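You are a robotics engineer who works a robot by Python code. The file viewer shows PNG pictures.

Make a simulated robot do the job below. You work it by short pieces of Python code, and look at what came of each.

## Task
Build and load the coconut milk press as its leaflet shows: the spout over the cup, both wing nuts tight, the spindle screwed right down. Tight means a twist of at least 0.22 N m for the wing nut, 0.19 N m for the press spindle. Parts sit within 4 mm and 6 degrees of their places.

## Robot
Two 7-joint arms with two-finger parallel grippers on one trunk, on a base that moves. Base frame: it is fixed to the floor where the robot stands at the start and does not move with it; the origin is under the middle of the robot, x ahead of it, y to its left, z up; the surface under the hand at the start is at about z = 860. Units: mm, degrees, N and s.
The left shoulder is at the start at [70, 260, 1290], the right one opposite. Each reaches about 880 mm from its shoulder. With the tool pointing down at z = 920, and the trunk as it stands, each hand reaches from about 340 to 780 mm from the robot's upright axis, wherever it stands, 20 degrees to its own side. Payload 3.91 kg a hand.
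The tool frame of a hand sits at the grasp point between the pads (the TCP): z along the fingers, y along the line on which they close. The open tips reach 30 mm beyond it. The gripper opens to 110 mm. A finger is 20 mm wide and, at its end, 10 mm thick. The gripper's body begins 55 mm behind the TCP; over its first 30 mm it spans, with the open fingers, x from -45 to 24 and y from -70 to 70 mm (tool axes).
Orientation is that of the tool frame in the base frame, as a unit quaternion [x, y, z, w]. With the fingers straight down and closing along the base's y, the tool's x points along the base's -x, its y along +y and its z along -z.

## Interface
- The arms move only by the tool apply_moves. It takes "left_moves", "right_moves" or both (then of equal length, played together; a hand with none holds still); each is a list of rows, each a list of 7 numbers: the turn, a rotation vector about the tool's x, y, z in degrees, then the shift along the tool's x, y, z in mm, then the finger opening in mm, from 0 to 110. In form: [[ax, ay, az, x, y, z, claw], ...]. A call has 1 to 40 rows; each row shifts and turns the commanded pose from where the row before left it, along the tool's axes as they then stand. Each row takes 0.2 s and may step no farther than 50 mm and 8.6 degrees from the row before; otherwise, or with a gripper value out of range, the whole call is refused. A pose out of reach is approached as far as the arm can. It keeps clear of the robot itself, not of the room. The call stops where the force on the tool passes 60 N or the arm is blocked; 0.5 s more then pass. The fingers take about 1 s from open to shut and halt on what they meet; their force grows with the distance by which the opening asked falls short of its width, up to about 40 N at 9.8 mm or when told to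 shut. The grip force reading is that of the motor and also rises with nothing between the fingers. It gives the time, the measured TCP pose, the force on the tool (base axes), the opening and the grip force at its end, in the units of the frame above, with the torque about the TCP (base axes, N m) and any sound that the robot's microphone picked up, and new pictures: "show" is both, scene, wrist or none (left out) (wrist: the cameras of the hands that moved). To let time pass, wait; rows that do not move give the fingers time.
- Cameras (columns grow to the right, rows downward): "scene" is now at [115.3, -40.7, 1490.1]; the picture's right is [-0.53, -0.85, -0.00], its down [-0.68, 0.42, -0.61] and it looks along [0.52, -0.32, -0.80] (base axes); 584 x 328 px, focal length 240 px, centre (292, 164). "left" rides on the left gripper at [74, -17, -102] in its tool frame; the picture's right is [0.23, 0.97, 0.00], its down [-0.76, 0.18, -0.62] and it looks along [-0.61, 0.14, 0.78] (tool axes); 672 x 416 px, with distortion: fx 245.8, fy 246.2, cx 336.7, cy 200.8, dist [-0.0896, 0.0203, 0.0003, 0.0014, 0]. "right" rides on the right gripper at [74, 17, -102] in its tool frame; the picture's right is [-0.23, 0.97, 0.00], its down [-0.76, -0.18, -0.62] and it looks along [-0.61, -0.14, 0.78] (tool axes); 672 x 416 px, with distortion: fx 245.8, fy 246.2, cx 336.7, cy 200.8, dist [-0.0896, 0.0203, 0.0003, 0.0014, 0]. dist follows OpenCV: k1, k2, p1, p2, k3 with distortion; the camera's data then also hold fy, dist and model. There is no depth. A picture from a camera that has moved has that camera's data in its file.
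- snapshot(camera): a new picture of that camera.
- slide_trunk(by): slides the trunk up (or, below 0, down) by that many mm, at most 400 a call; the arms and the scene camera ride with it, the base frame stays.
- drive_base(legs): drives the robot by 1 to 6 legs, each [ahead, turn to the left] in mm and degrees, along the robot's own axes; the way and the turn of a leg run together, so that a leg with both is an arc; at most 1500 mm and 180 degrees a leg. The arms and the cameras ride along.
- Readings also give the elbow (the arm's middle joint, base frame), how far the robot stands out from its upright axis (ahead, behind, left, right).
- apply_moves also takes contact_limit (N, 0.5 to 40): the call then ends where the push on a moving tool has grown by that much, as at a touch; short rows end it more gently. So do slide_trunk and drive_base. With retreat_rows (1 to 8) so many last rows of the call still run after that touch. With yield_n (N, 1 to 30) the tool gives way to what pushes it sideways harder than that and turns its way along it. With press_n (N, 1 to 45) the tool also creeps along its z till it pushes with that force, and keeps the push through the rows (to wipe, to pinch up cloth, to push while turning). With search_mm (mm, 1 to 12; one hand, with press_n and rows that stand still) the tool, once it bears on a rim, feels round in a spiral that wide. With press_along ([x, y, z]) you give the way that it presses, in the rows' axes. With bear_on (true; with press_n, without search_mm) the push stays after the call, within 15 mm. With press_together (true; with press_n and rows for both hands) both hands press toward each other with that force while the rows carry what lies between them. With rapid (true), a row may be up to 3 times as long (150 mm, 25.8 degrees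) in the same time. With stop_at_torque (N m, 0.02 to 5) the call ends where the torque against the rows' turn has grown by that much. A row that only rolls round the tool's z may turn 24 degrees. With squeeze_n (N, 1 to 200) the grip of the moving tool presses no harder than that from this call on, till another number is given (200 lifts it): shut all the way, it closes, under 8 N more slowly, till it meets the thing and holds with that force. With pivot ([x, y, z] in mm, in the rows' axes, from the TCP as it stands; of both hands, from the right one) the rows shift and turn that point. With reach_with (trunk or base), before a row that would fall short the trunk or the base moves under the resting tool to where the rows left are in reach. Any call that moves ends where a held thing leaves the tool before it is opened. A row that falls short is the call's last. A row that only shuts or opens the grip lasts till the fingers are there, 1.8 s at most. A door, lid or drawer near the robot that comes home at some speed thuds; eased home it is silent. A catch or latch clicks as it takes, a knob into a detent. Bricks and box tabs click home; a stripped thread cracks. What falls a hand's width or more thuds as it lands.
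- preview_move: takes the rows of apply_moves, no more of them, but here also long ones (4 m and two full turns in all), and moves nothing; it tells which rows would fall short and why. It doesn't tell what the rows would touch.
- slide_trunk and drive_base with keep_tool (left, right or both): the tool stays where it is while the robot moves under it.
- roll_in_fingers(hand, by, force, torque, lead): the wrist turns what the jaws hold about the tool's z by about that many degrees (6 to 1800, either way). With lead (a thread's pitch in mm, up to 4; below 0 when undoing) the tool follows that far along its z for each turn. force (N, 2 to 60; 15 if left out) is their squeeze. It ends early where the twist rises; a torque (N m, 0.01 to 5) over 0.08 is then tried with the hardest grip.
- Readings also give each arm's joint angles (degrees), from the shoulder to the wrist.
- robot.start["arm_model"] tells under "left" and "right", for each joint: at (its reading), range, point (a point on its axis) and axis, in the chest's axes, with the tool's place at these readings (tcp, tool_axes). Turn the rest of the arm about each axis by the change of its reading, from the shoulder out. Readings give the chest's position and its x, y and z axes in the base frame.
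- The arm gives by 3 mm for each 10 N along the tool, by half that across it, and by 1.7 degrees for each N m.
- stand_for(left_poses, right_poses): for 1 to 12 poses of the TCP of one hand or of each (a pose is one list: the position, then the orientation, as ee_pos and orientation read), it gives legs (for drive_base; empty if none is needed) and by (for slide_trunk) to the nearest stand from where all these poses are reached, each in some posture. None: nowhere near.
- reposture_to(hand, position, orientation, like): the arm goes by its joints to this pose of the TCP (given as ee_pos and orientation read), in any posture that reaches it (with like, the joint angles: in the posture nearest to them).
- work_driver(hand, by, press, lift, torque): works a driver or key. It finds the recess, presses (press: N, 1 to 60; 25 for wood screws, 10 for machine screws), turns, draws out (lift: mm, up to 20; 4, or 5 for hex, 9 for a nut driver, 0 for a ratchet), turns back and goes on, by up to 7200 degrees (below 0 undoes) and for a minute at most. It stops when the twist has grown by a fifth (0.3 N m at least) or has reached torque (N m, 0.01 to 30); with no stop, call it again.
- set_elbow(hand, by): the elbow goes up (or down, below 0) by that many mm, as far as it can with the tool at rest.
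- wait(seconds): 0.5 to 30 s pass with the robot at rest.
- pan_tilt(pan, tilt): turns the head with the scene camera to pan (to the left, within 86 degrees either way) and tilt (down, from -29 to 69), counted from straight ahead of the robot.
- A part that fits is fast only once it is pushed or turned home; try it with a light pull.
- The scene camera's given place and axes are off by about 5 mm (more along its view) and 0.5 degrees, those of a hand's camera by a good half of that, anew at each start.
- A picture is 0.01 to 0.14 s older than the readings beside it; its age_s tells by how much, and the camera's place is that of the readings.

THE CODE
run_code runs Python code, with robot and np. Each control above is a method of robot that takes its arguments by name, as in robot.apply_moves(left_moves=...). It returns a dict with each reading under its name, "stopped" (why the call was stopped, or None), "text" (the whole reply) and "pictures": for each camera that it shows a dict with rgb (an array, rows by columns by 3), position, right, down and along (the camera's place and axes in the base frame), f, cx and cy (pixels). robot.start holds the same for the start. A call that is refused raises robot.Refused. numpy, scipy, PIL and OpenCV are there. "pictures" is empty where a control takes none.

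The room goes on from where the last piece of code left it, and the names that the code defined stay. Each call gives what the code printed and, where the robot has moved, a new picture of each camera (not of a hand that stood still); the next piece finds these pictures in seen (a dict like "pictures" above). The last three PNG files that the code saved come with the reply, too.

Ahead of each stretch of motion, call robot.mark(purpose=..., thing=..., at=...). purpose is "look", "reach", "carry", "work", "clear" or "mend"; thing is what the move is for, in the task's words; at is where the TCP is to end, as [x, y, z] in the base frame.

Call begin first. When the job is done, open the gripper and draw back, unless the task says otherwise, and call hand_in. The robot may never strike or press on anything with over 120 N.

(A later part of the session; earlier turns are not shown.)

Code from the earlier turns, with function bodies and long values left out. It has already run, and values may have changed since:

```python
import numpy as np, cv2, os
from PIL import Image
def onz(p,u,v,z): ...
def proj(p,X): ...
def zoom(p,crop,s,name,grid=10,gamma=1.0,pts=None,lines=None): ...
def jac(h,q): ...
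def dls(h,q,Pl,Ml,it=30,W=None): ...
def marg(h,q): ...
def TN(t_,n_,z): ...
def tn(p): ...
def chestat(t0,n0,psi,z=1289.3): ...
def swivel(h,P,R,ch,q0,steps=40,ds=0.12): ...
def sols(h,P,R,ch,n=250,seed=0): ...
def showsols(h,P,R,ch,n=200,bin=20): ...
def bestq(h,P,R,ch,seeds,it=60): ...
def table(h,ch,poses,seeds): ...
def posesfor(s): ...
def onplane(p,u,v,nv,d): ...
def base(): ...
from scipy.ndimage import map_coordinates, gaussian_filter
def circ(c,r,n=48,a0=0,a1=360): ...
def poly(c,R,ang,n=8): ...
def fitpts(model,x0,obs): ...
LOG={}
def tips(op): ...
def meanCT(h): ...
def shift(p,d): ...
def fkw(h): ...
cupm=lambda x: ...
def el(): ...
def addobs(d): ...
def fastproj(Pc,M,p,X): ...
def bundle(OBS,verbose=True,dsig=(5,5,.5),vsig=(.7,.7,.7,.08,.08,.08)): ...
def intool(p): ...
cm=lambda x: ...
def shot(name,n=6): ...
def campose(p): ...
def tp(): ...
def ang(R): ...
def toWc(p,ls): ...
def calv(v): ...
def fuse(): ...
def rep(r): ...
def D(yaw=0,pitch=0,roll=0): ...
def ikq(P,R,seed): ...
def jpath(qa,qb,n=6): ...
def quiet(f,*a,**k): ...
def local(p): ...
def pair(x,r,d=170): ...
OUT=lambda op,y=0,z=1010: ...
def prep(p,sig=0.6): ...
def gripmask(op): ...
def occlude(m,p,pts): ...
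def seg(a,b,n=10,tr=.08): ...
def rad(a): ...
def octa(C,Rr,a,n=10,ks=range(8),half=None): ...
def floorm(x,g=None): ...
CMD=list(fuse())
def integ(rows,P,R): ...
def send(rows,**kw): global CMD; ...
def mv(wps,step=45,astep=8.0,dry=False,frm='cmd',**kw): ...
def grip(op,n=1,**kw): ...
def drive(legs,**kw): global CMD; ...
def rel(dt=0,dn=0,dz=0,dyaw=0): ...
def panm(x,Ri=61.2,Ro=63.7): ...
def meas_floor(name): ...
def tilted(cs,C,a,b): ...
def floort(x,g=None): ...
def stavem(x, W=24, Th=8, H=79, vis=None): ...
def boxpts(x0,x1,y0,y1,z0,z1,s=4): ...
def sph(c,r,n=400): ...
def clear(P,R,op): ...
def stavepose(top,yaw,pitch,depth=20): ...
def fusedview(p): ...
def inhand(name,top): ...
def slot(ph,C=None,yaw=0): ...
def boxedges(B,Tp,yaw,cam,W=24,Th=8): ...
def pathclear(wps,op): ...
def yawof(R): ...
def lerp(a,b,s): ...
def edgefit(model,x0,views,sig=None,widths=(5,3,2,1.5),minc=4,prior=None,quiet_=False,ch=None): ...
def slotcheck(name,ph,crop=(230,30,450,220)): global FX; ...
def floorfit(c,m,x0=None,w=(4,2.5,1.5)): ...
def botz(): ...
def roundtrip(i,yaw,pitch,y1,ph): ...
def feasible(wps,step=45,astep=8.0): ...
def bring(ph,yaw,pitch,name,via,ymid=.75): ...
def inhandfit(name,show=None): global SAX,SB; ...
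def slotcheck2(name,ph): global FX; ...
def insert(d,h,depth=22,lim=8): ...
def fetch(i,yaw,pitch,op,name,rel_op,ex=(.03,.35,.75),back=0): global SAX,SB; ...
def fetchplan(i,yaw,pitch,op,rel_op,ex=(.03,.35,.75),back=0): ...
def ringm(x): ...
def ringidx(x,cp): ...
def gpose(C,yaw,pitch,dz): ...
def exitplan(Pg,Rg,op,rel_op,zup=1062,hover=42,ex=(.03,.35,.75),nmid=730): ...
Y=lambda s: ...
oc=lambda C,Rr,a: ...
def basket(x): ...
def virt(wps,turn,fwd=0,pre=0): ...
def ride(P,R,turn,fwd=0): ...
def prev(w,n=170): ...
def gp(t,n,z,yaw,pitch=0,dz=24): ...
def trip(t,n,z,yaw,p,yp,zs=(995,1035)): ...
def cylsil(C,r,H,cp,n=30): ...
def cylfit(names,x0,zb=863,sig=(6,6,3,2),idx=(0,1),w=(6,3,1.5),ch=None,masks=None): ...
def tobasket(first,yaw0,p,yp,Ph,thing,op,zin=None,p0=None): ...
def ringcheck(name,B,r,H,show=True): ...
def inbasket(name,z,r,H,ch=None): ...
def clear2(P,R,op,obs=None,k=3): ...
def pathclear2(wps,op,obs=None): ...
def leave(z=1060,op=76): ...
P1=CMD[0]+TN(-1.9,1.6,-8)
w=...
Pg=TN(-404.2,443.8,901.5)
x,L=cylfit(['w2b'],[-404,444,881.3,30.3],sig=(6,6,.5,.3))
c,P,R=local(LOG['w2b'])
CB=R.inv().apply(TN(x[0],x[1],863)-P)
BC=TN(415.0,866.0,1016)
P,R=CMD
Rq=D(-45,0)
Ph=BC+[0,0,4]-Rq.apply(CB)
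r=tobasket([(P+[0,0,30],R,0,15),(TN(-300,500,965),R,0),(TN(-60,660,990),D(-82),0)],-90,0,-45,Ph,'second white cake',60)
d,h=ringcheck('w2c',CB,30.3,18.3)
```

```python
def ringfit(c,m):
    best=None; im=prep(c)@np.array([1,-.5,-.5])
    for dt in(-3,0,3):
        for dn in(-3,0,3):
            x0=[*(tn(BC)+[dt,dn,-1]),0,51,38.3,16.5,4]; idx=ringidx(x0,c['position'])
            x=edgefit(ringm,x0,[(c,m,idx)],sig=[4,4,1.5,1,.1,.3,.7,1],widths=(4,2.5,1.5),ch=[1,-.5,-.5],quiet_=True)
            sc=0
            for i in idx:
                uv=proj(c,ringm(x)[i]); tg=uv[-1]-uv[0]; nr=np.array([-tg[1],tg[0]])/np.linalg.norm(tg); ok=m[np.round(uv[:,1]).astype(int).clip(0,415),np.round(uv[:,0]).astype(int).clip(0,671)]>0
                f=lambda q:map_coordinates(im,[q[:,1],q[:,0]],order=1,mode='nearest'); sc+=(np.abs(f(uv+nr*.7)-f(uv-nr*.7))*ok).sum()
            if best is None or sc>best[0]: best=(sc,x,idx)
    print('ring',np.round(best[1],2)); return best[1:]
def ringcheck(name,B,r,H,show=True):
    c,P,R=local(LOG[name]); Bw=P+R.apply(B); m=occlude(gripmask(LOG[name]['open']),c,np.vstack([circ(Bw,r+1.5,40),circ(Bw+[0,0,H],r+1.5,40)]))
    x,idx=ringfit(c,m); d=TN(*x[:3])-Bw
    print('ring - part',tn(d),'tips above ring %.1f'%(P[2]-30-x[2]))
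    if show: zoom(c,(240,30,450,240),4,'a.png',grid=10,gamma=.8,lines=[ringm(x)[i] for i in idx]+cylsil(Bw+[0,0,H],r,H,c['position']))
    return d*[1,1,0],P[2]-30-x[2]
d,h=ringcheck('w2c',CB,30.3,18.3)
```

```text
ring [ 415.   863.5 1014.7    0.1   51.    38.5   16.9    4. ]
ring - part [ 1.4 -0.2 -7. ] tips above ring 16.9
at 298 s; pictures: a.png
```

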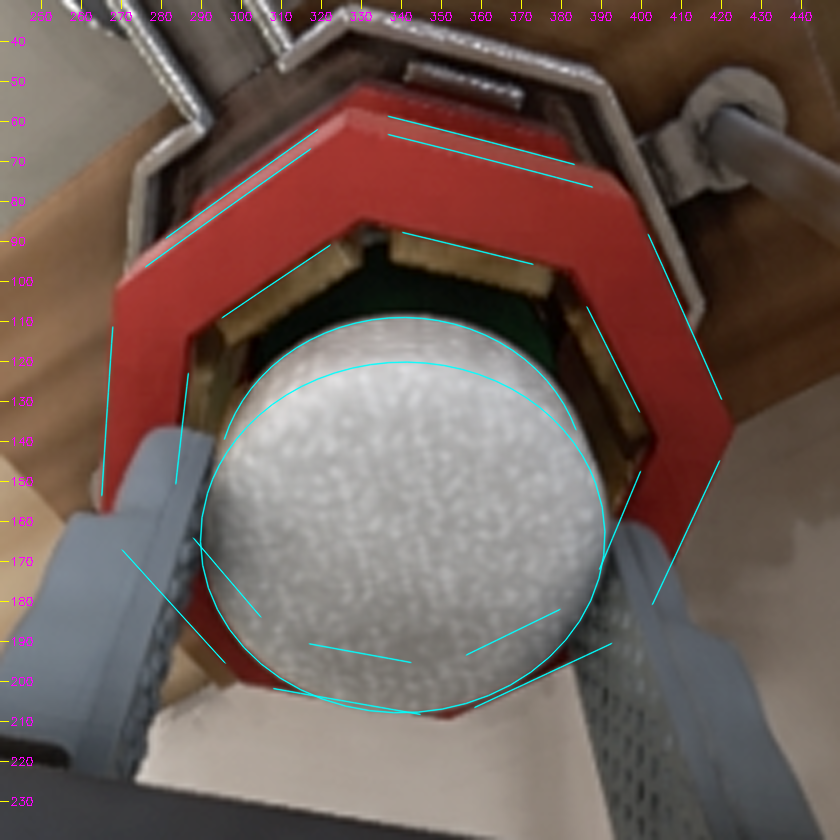

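```python
P1=CMD[0]+TN(1.0,0.9,-12); robot.mark(purpose='carry',thing='second white cake',at=P1.tolist())
r=mv([(P1,CMD[1],0,6)],contact_limit=5); shot('w2d'); d,h=ringcheck('w2d',CB,30.3,18.3,show=False)
if np.linalg.norm(d)<1.6:
    robot.mark(purpose='clear',thing='second white cake',at=CMD[0].tolist())
    r=grip(72); shot('w2e'); inbasket('w2e',996,30.3,18)
```

```text
t 298.6 tcp [ 416.   864.7 1048.9] yawN -44.85 ztn [-0.0018, 0.0029, -1.0] F [ 0.7 -0.7 -0.9] M [0.03, -0.01, 0.01] open 59.1 grip 10.0 J [69, 124, -130, 37, -57, 51, 67] elbow [ 324.  614. 1344.] STOP:  []
   meas-cmd [ 0.2 -2.   1. ] [-0.17, -0.1, 0.15]
ring [ 416.3  863.2 1015.     0.2   51.    38.3   16.2    4. ]
ring - part [ 0.1 -1.8  6. ] tips above ring 3.8
at 299 s; pictures: scene, left
```

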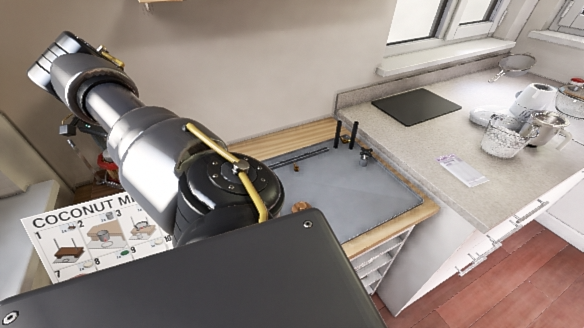

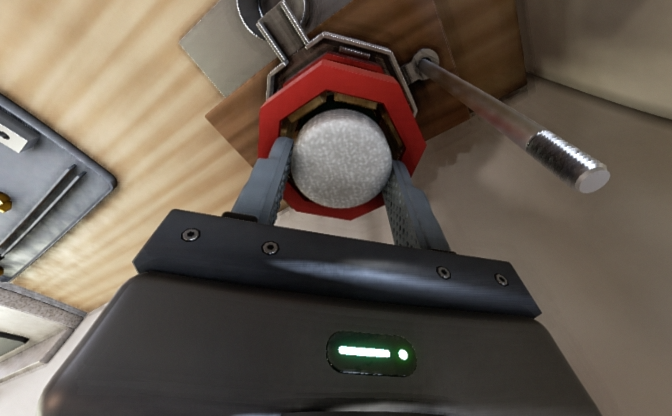

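```python
robot.mark(purpose='clear',thing='second white cake',at=CMD[0].tolist())
r=grip(72); shot('w2e'); inbasket('w2e',996,30.3,18)
c2=local(LOG['k0'])[0]; a=zoom(c2,(35,90,115,170),8,None,grid=10); c3=local(LOG['w1b'])[0]; b=zoom(c3,(420,180,500,260),8,None,grid=10); Image.fromarray(np.hstack([a,b])).save('b.png')
```

```text
t 299.1 tcp [ 415.6  864.5 1049.9] yawN -44.91 ztn [-0.0016, 0.0033, -1.0] F [-0.4 -0.2  0.1] M [-0.05, -0.03, 0.01] open 71.8 grip 0.0 J [69, 124, -130, 37, -57, 51, 67] elbow [ 324.  614. 1339.] STOP:  []
   meas-cmd [-0.2 -2.2  2.1] [-0.19, -0.09, 0.09]
edgefit [415.86, 865.14, 1000.41] sd [0.32, 0.46, 0.7] n 45 med 0.17 in 1.00
ring [ 416.4  868.2 1014.7   -0.1] part-ring [-0.5 -3. ] top z 1000.4
at 299 s; pictures: scene, left, a.png, b.png
```

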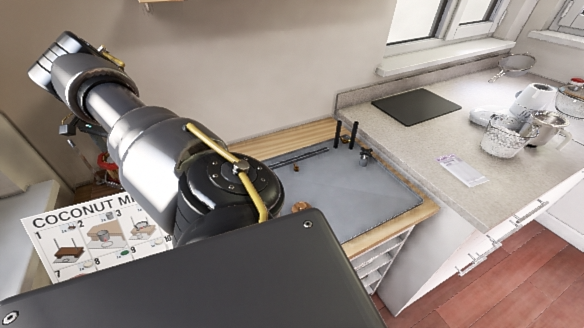

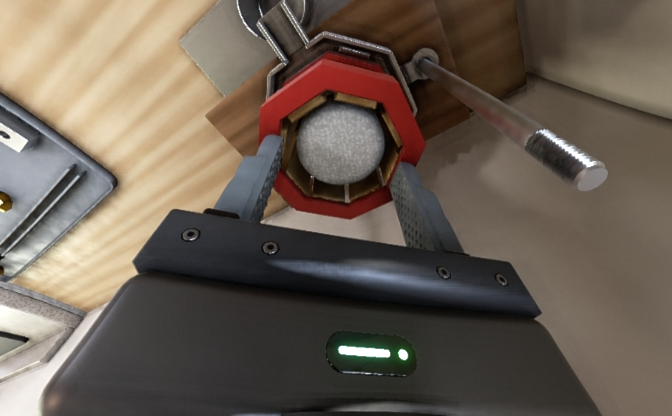

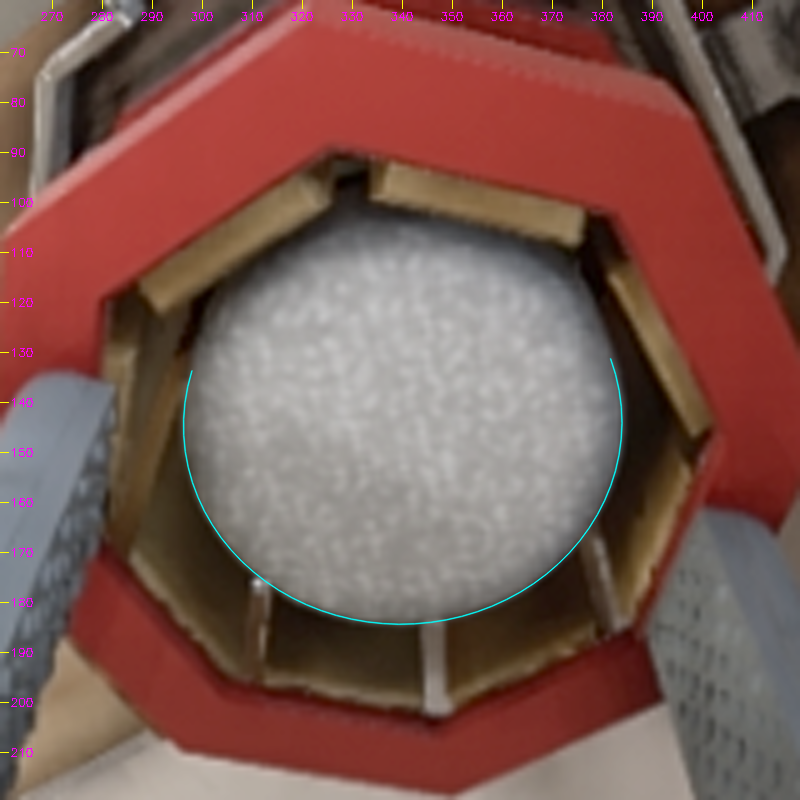

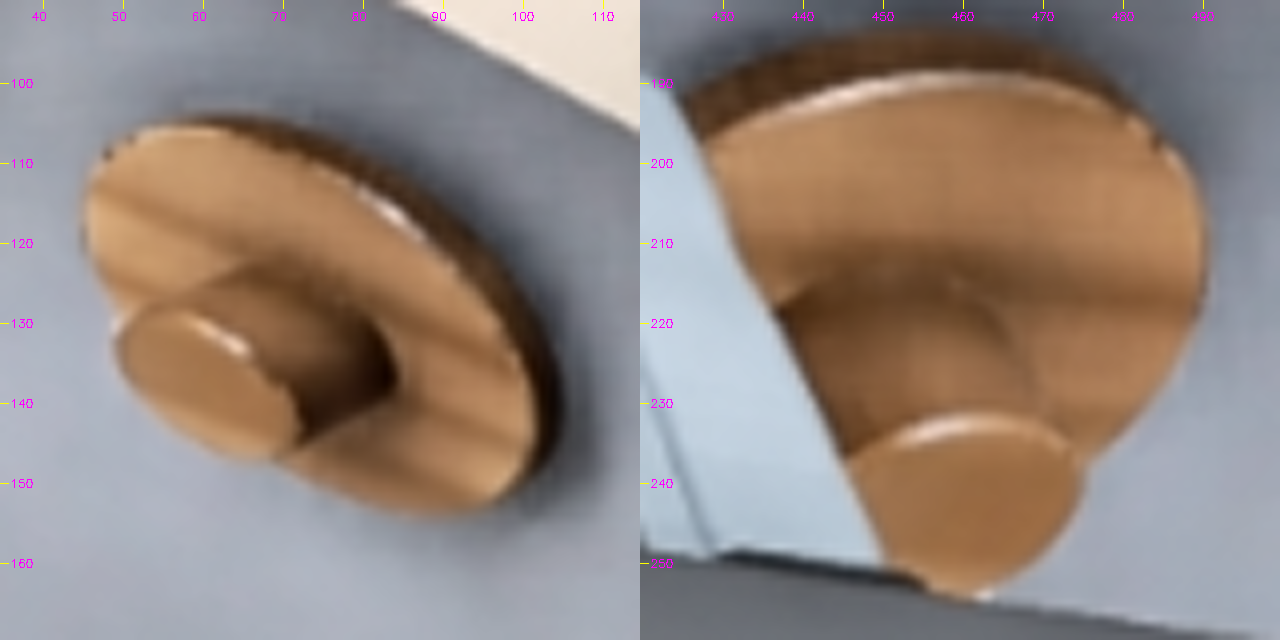

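```python
def folm(x,cp):  # t,n,zb,R,H,r,Htot
    C=TN(*x[:3]); return cylsil(C+[0,0,x[4]],x[3],x[4],cp)+cylsil(C+[0,0,x[6]],x[5],x[6]-x[4],cp)
def folfit(names,x0,sig,w=(4,2.5,1.5)):
    cs=[local(LOG[n])[0] for n in names]; mod=lambda x:sum([folm(x,c['position']) for c in cs],[])
    x=edgefit(mod,x0,[(c,gripmask(LOG[n]['open']),[6*k+i for i in(0,1,2,3,5)]) for k,(c,n) in enumerate(zip(cs,names))],sig=sig,widths=w); return x,mod(x)
FO,L=folfit(['k0','w1b'],[-59.4,506.3,863,33,8,13,31],[4,4,.5,2,2,2,2])
a=zoom(c2,(35,90,115,170),8,None,grid=10,lines=L[:6]); b=zoom(c3,(420,180,500,260),8,None,grid=10,lines=L[6:]); Image.fromarray(np.hstack([a,b])).save('b.png')
Pg,Rg=TN(FO[0],FO[1],863+FO[6]+15),D(-90,0)
robot.mark(purpose='reach',thing='follower',at=Pg.tolist())
w=leave(op=66)[:2]+[(TN(280,735,1035),D(-55),60),(TN(20,700,995),D(-78),52),(TN(-55,600,965),Rg,46),(Pg+[0,0,28],Rg,46,30)]
print(prev(w+[(Pg,Rg,46)])); assert pathclear(w,72)>8
r=mv(w); shot('fo1'); x,L=folfit(['fo1'],FO,[4,4,.7,.5,.5,.5,.7]); c,P,R=local(LOG['fo1']); zoom(c,(270,80,420,220),6,'a.png',grid=10,lines=L);
```

```text
edgefit [-59.65, 506.35, 863.67, 33.52, 7.82, 12.68, 28.98] sd [0.19, 0.12, 0.29, 0.16, 0.35, 0.14, 0.33] n 174 med 0.22 in 0.94
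ok
clearance (29, 'body/rodL', [409.0, 838.0, 1060.0])
t 303.7 tcp [-61.  506.  936.3] yawN -89.49 ztn [-0.0028, 0.0008, -1.0] F [-0.2 -0.7 -0.4] M [-0.01, 0.0, 0.04] open 45.5 grip 0.2 J [60, 91, -82, 124, -71, -12, 128] elbow [ 113.  644. 1281.] STOP:  []
   meas-cmd [-1.4 -0.4  1.3] [-0.04, -0.16, 0.51]
edgefit [-60.14, 505.96, 863.81, 33.88, 7.8, 12.91, 28.81] sd [0.34, 0.13, 0.67, 0.18, 0.41, 0.11, 0.42] n 108 med 0.19 in 0.95
at 304 s; pictures: scene, left, b.png, a.png
```

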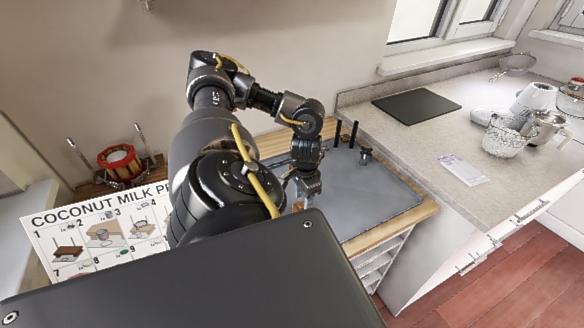

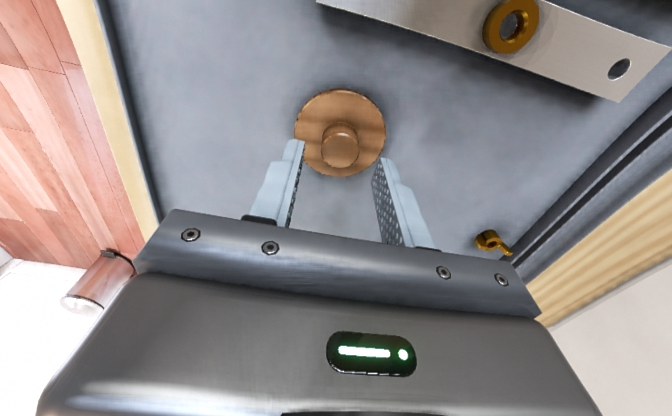

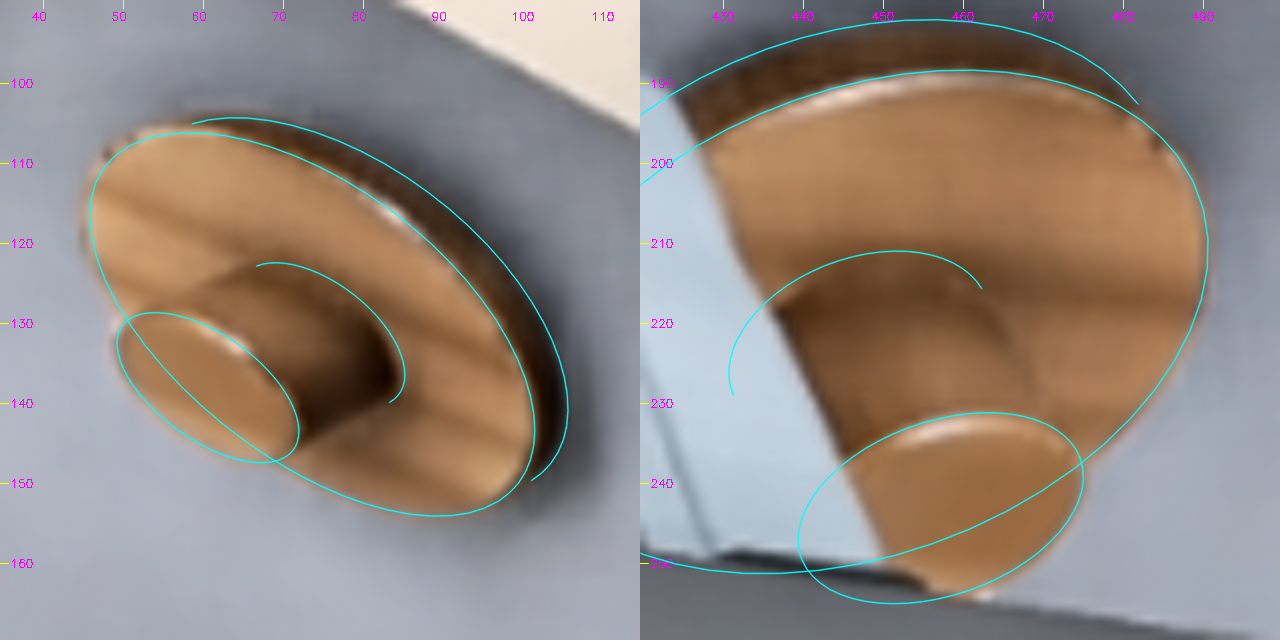

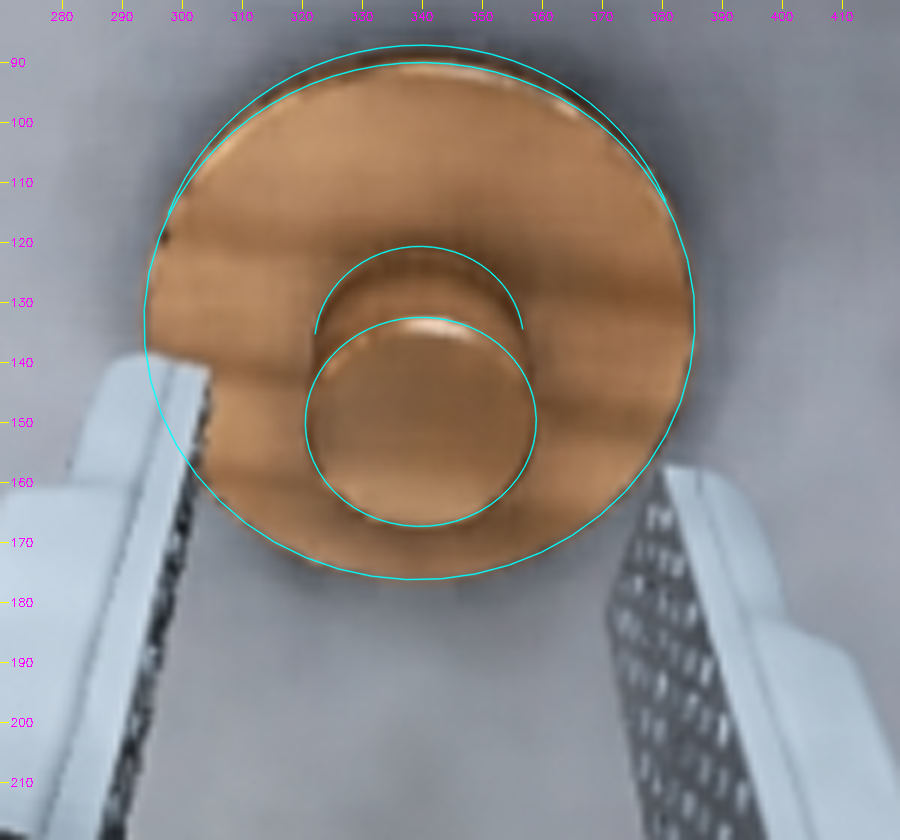

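```python
r=mv([(TN(-59.4,506.3,906),D(-90.3),40,15)],contact_limit=8); assert not r['stopped']
grip(0,squeeze_n=20); shot('fo2'); x,L=folfit(['fo2'],x,[3,3,.7,.2,.3,.2,.5])
c,P,R=local(LOG['fo2']); CB=R.inv().apply(TN(*x[:3])-P); print('bottom centre in tool',CB); CB[1]=.3
assert 22<LOG['fo2']['open']<28
BC=TN(415.8,864.2,1016); P,R=CMD; Rq=D(-45,0); Ph=BC+[0,0,4]-Rq.apply(CB)+TN(0,2,0)
r=tobasket([(P+[0,0,32],R,0,16),(TN(-45,630,980),D(-86),0)],-90,0,-45,Ph,'follower',30)
shot('fo3'); d,h=ringcheck('fo3',CB,34,8)
```

```text
t 305.3 tcp [-59.7 507.3 907.6] yawN -89.93 ztn [-0.0019, 0.001, -1.0] F [-0.1 -0.2 -1.1] M [-0.01, 0.0, 0.02] open 40.3 grip 0.1 J [57, 89, -85, 121, -66, -14, 125] elbow [ 104.  641. 1274.] STOP:  []
   meas-cmd [-0.3  1.   1.6] [-0.06, -0.11, 0.37]
t 306.7 tcp [-59.8 507.5 907.5] yawN -89.90 ztn [-0.0025, 0.0016, -1.0] F [1.2 0.3 0.8] M [-0.01, -0.01, -0.02] open 24.4 grip 20.0 J [57, 89, -85, 121, -66, -14, 126] elbow [ 104.  641. 1274.] STOP:  []
   meas-cmd [-0.4  1.2  1.5] [-0.09, -0.15, 0.4]
edgefit [-59.35, 507.55, 863.81, 33.91, 7.67, 12.9, 28.7] sd [0.29, 0.12, 0.55, 0.15, 0.26, 0.11, 0.32] n 88 med 0.14 in 0.97
bottom centre in tool [ 0.6  0.  43.7]
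clearance (29, 'body/rodL', [415.0, 846.0, 1067.0])
t 311.9 tcp [ 415.4  865.4 1063.4] yawN -44.93 ztn [0.0006, 0.003, -1.0] F [0.7 0.  0.4] M [-0.04, -0.0, 0.02] open 24.4 grip 20.1 J [66, 124, -128, 38, -57, 52, 68] elbow [ 322.  615. 1354.] STOP:  []
   meas-cmd [ 0.3 -0.9 -0.2] [-0.17, 0.04, 0.07]
ring [ 416.8  863.6 1014.5    0.2   51.    38.4   16.8    4. ]
ring - part [ 0.7 -1.8 -5.2] tips above ring 18.9
at 312 s; pictures: scene, left, a.png
```

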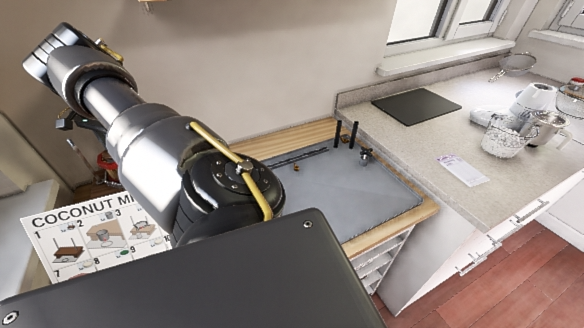

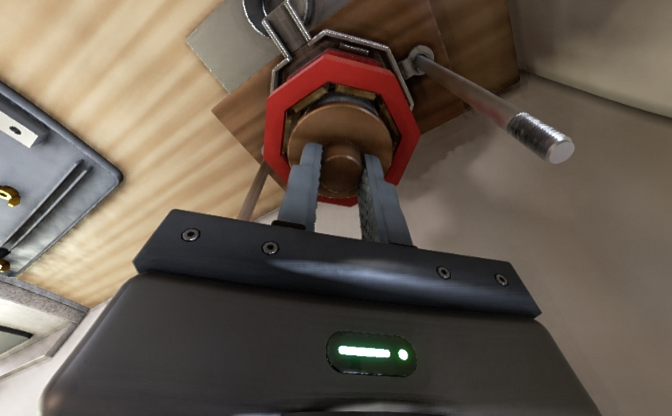

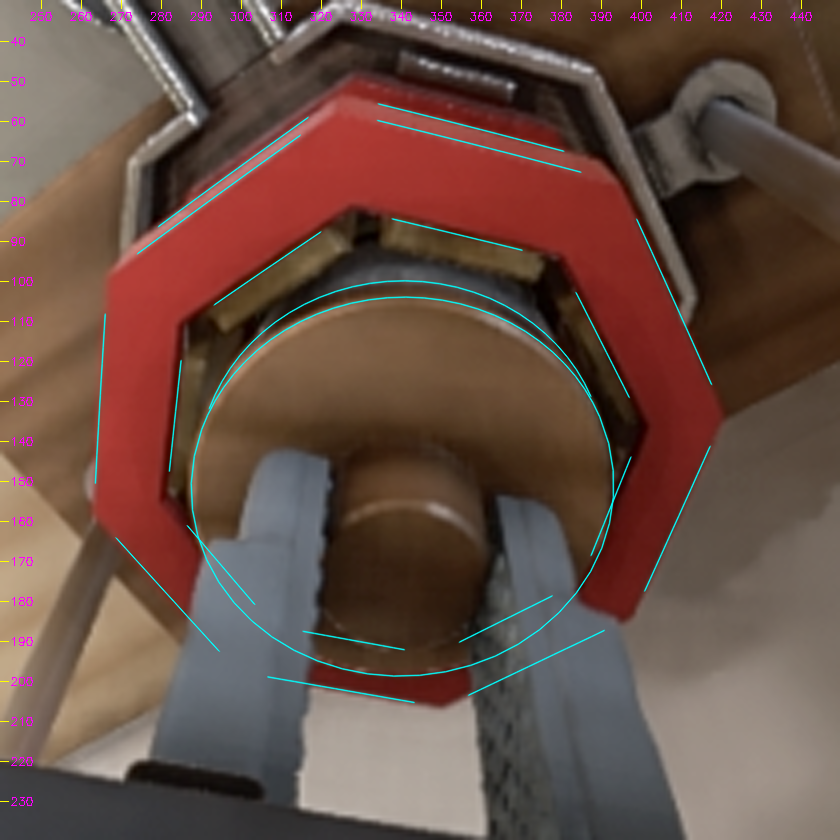

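```python
P1=CMD[0]+TN(.5,-1.0,0); robot.mark(purpose='carry',thing='follower',at=(P1-[0,0,20]).tolist())
r=mv([(P1-[0,0,3],CMD[1],0,3),(P1-[0,0,25],CMD[1],0,3)],contact_limit=5)
P,R=fuse(); print('bottom z',(P+R.apply(CB))[2])
```

```text
t 313.9 tcp [ 416.   863.2 1054. ] yawN -44.94 ztn [0.0014, 0.0039, -1.0] F [-0.2  1.2  0.7] M [-0.04, 0.01, 0.02] open 24.4 grip 19.6 J [67, 124, -128, 39, -56, 51, 68] elbow [ 327.  612. 1346.] STOP: stopped in row 8 (left hand): the force on the tool changed by as much as was asked; the commanded pose now li []
   meas-cmd [ 0.3 -2.2  0. ] [-0.22, 0.08, 0.06]
bottom z 1010.2830980251804
at 314 s; pictures: scene, left
```

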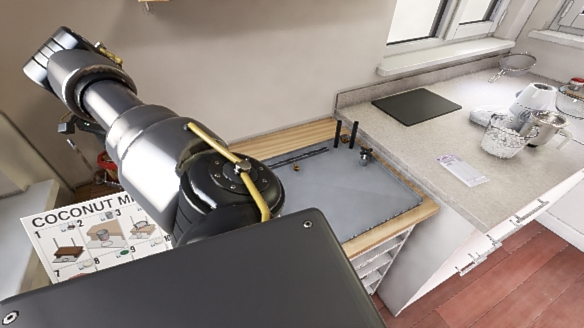

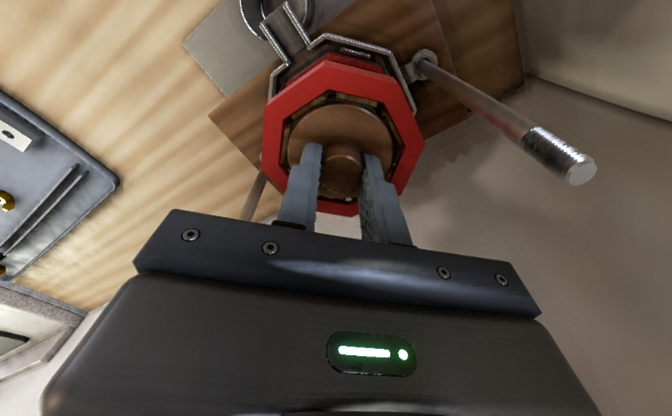

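```python
shot('fo4'); d,h=ringcheck('fo4',CB,34,8,show=False); c,P,R=local(LOG['fo4']); zoom(c,(265,75,420,225),6.4,'a.png',grid=10,gamma=.55);
```

```text
ring [ 416.6  863.4 1015.2    0.2   51.    38.3   16.9    4. ]
ring - part [-0.1  0.3  4.9] tips above ring 8.8
at 314 s; pictures: a.png
```

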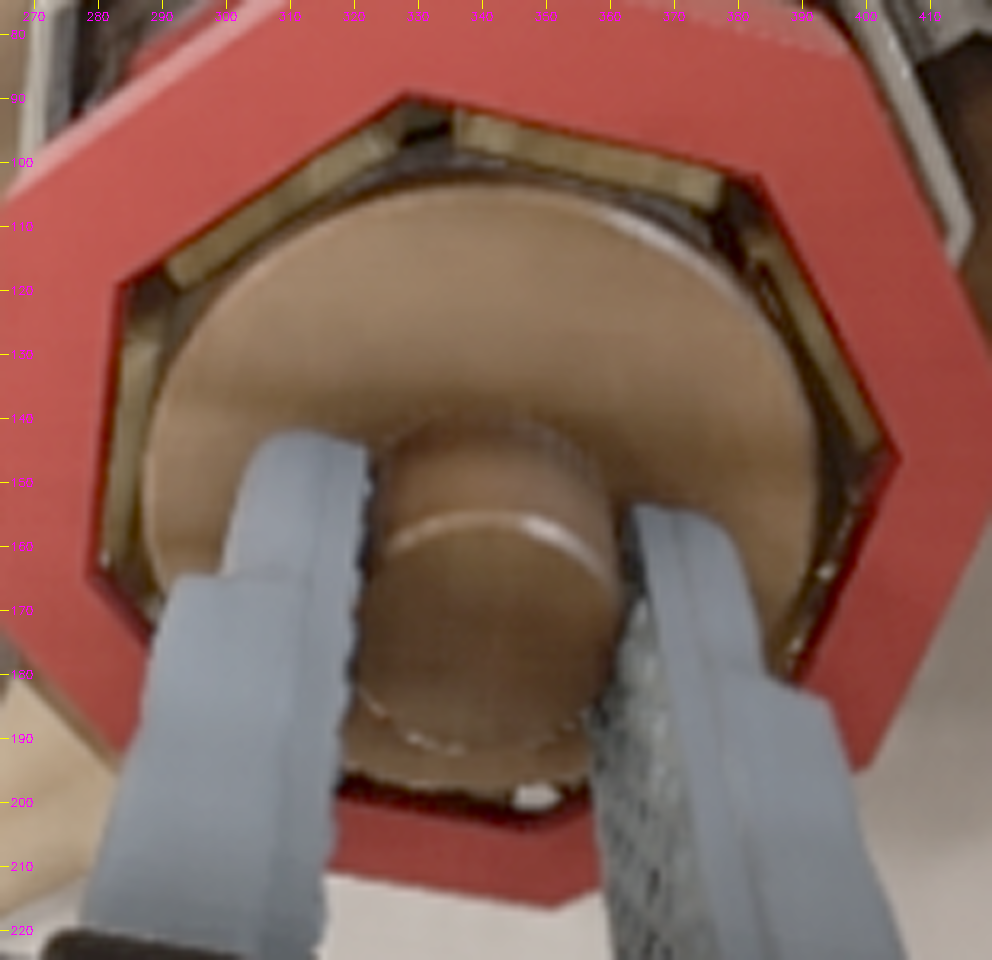

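```python
Bw=P+R.apply(CB)
for ph,uvs in {180:[(295,119.5),(310,110),(325,101)],135:[(338,98.5),(357,102.5),(376,107)],90:[(384,115),(392,131),(398.5,144)],225:[(290,129),(288,146),(286,163)]}.items():
    print(ph,[round((onz(c,u,v,1011)-Bw)@rad(ph)[0]-34,1) for u,v in uvs])
```

```text
180 [np.float64(-0.2), np.float64(-0.4), np.float64(-0.8)]
135 [np.float64(-0.3), np.float64(-0.0), np.float64(0.0)]
90 [np.float64(2.0), np.float64(1.9), np.float64(1.8)]
225 [np.float64(0.6), np.float64(0.5), np.float64(0.5)]
at 314 s; pictures: none, as the robot has not moved
```

```python
P1=CMD[0]+TN(-.5,2.3,.5); robot.mark(purpose='carry',thing='follower',at=(P1-[0,0,10]).tolist())
r=mv([(P1,CMD[1],0,1.3),(P1+TN(0,.5,-15),CMD[1],0,2.5)],contact_limit=5)
P,R=fuse(); print('bottom z',(P+R.apply(CB))[2])
```

```text
t 315.3 tcp [ 415.   865.7 1054.3] yawN -44.92 ztn [0.0008, 0.0028, -1.0] F [-1.   1.7  0.8] M [-0.05, -0.03, 0.0] open 24.4 grip 19.3 J [68, 124, -130, 38, -56, 52, 68] elbow [ 321.  616. 1347.] STOP: stopped in row 5 (left hand): the force on the tool changed by as much as was asked; the commanded pose now li []
   meas-cmd [-0.6 -0.2  0.2] [-0.16, 0.05, 0.08]
bottom z 1010.6088245829238
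at 315 s; pictures: scene
```

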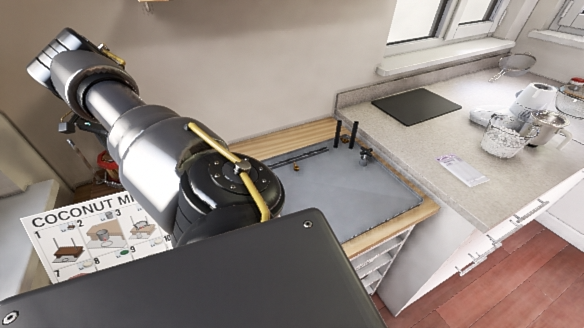

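```python
shot('fo5'); d,h=ringcheck('fo5',CB,34,8,show=False); c,P,R=local(LOG['fo5']); Bw=P+R.apply(CB)
a=zoom(c,(265,75,420,225),6.4,'a.png',grid=10,gamma=.55);
c4=local(LOG['w2e'])[0]; zoom(c4,(265,75,420,225),6.4,'b.png',grid=10,gamma=.55);
```

```text
ring [ 416.1  864.1 1015.5    0.2   51.    38.4   16.7    4. ]
ring - part [ 0.5 -1.6  4.9] tips above ring 8.8
at 315 s; pictures: a.png, b.png
```

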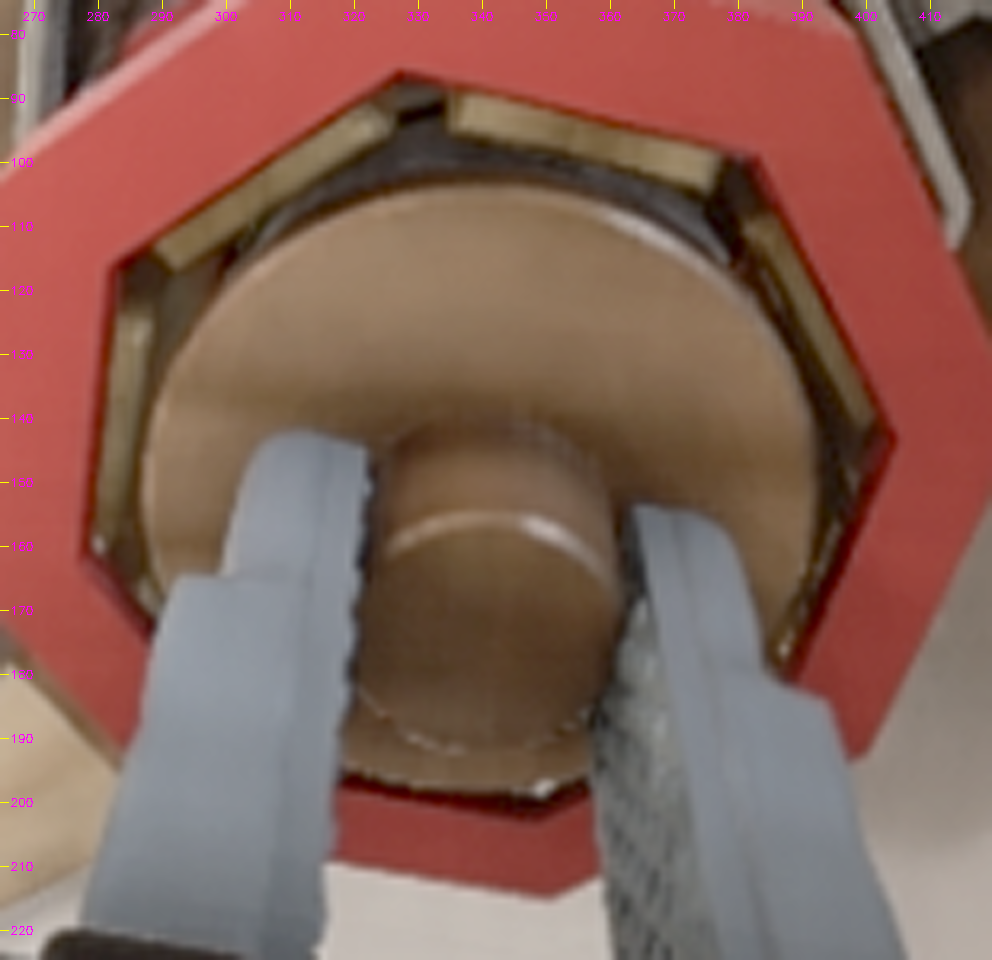

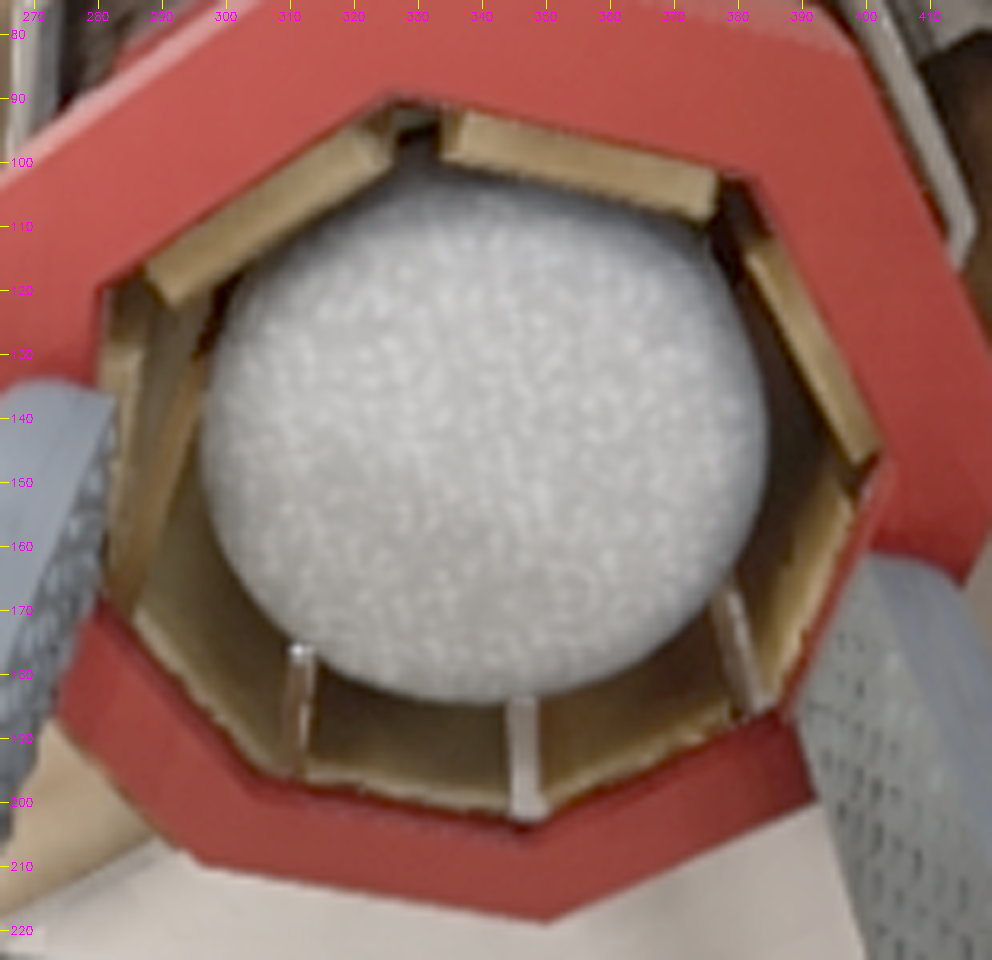

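```python
c4,P4,R4=local(LOG['w2e']); xr,_=ringfit(c4,gripmask(72)); Cr=TN(*xr[:3])
E={180:[(291,122.5),(308,111.5),(325,100.5)],135:[(335,100),(355,104.5),(375,109)],90:[(381,114),(389,130),(397.5,146)],225:[(287,129),(284.5,145),(282,160)],270:[(287,172),(296,182),(305,192)],315:[(313,194.5),(328,197),(343,199.5)],0:[(351,199),(365,192.5),(378,186)],45:[(384,181),(391,167),(397,153)]}
for ph in sorted(E): print(ph,[float(round((onz(c4,u,v,xr[2]-4)-Cr)@rad(ph)[0],1)) for u,v in E[ph]])
zoom(c4,(275,140,410,215),8,'a.png',grid=5,gamma=.5,lines=octa(Cr-[0,0,4],35,xr[3],6,half=3)+octa(Cr-[0,0,4],38.3,xr[3],6,half=3));
xr5,_=ringfit(c,occlude(gripmask(24),c,np.vstack([circ(Bw,35.5,40),circ(Bw+[0,0,8],35.5,40)])))
x,L=folfit(['fo5'],[*tn(Bw),33.9,7.7,12.9,28.7],[2,2,.5,.3,.3,.2,.5],w=(2,1.5)); print(tn(Bw))
zoom(c,(265,75,420,225),6.4,'b.png',grid=10,gamma=.55,lines=L);
```

```text
ring [ 416.8  861.7 1016.     0.4   51.1   37.5   16.6    4. ]
0 [37.9, 38.1, 37.9]
45 [36.3, 37.1, 37.2]
90 [34.2, 34.0, 34.1]
135 [31.5, 31.6, 31.8]
180 [32.0, 31.9, 31.9]
225 [34.4, 34.8, 35.4]
270 [38.1, 38.0, 37.8]
315 [37.9, 37.7, 37.5]
ring [ 416.1  864.1 1015.5    0.2   51.    38.4   16.7    4. ]
edgefit [415.49, 865.43, 1010.64, 34.05, 7.7, 12.85, 28.52] sd [0.18, 0.26, 0.46, 0.15, 0.27, 0.12, 0.33] n 71 med 0.11 in 0.93
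[ 415.6  865.7 1010.6]
at 315 s; pictures: a.png, b.png
```

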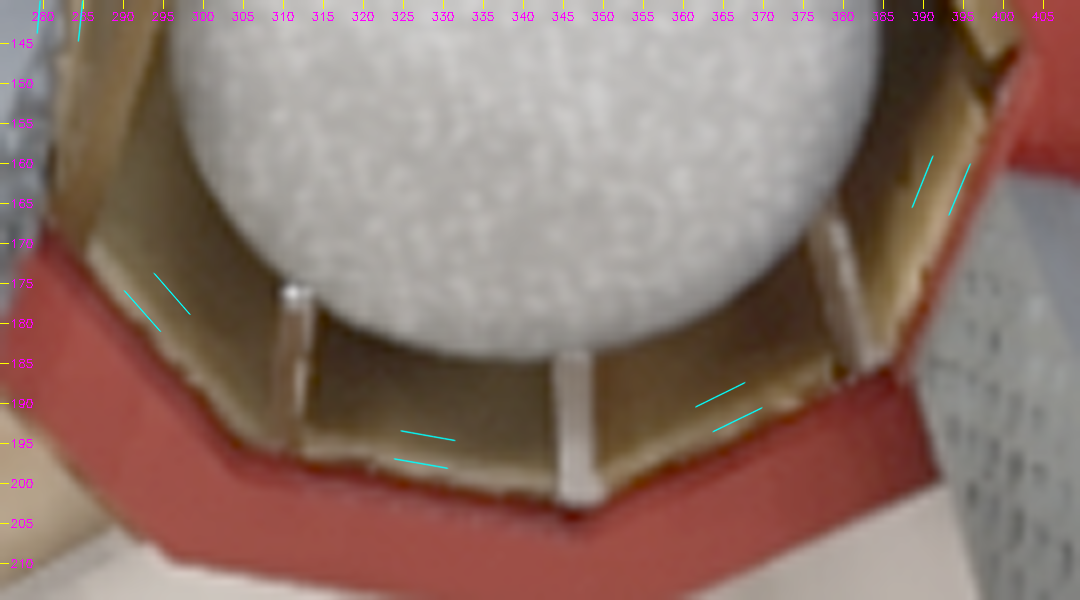

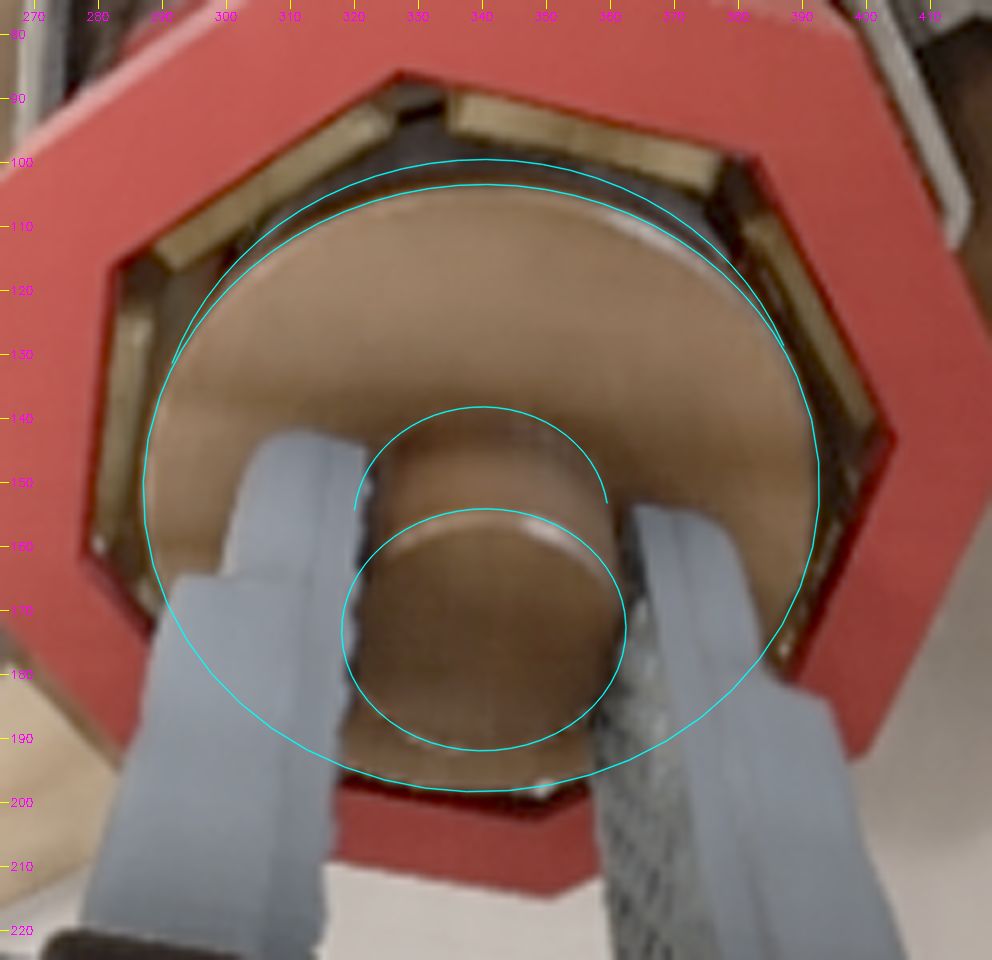

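```python
P1=CMD[0]+TN(.9,-.9,0); robot.mark(purpose='work',thing='follower',at=(P1-[0,0,8]).tolist())
r=mv([(P1-[0,0,1],CMD[1],0,1.5),(P1-[0,0,14],CMD[1],0,2)],contact_limit=12)
P,R=fuse(); print('bottom z',(P+R.apply(CB))[2]); print({k:v for k,v in r.items() if 'left' in k and ('force' in k or 'torque' in k)})
```

```text
t 317.1 tcp [ 417.3  865.  1053.2] yawN -44.82 ztn [0.003, 0.0029, -1.0] F [ 0.2 -0.3  1.9] M [0.03, 0.02, 0.03] open 24.4 grip 19.5 J [68, 123, -130, 37, -56, 53, 68] elbow [ 323.  616. 1345.] STOP: stopped in row 6 (left hand): the force on the tool changed by as much as was asked; the commanded pose now li []
   meas-cmd [0.8 0.  0.2] [-0.17, 0.17, 0.18]
bottom z 1009.5595192919078
{'left_contact_force': [-0.2, 0.3, 1.9], 'left_finger_force': 19.5}
at 317 s; pictures: scene
```

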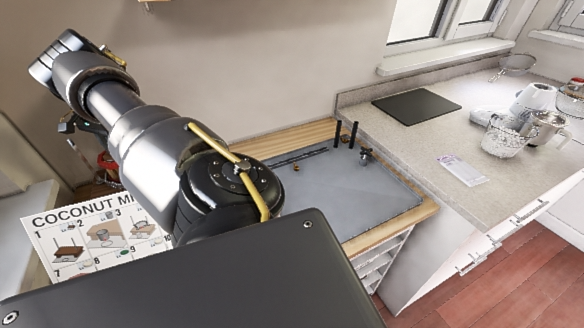

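```python
r=send([[0,0,0,0,0,1.5,0],[0,0,0,0,0,1.5,0],[0,0,0,0,0,0,0],[0,0,0,0,0,0,0],[0,0,0,0,0,0,0]])
print(r['text'][:900]); shot('fo6'); d,h=ringcheck('fo6',CB,34,8,show=False); c,P,R=local(LOG['fo6']); Bw=P+R.apply(CB)
x,L=folfit(['fo6'],[*tn(Bw),33.9,7.7,12.9,28.7],[2,2,2,.1,.2,.1,.3],w=(3,2,1.5)); print(tn(Bw))
zoom(c,(265,75,420,225),6.4,'a.png',grid=10,gamma=.55);
```

```text
t 318.1 tcp [ 417.6  864.8 1053.3] yawN -44.77 ztn [0.0005, 0.0058, -1.0] F [-1.3  0.9  9.1] M [0.01, -0.03, 0.01] open 24.4 grip 19.5 J [68, 124, -131, 37, -55, 53, 68] elbow [ 321.  617. 1346.] STOP:  []
   meas-cmd [ 1.1 -0.2  3.2] [-0.33, 0.03, 0.24]
time: 318.1
left_ee_pos: [959.7, 38.1, 1053.9]
left_orientation: [0.561, 0.828, 0.0, 0.003]
left_contact_force: [0.3, -1.5, 9.1]
left_mean force: [0.14, -1.39, 8.74]
left_moment: [-0.02, 0.02, 0.01]
left_opening: 24.4
left_finger_force: 19.5
left_joint angles: [68.1, 123.5, -130.7, 37.0, -55.4, 52.6, 68.4]
left_elbow: [693.5, 48.3, 1346.4]
right_ee_pos: [-435.9, 110.8, 1140.1]
right_orientation: [0.868, 0.496, 0.001, 0.0]
right_contact_force: [-0.3, 0.1, 0.1]
right_mean force: [0.71, 0.0, 0.08]
right_moment: [-0.01, 0.03, -0.01]
right_opening: 110.1
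right_finger_force: 0.1
right_joint angles: [-29.1, 131.1, 23.6, 125.2, -59.0, 21.4, 150.1]
right_elbow: [-445.6, 331.7, 1501.7]
left joints allow a turn about the tool's z of: [280.0, -120.0]
trunk travel left (down, up): [-802.0, 138.0]
robot x, y, heading: [126.4, 252.5, -120.5]
stands out: [460.0, 296.0, 877.0, 622.0]
chest position: [128
ring [ 416.4  863.9 1015.2    0.1   51.    38.3   16.8    4. ]
ring - part [-1.8 -1.   5.6] tips above ring 8.1
edgefit [418.1, 864.43, 1009.96, 33.9, 7.7, 12.94, 28.63] sd [0.16, 0.24, 0.59, 0.1, 0.19, 0.08, 0.25] n 76 med 0.15 in 0.89
[ 418.2  864.9 1009.6]
at 318 s; pictures: scene, a.png
```

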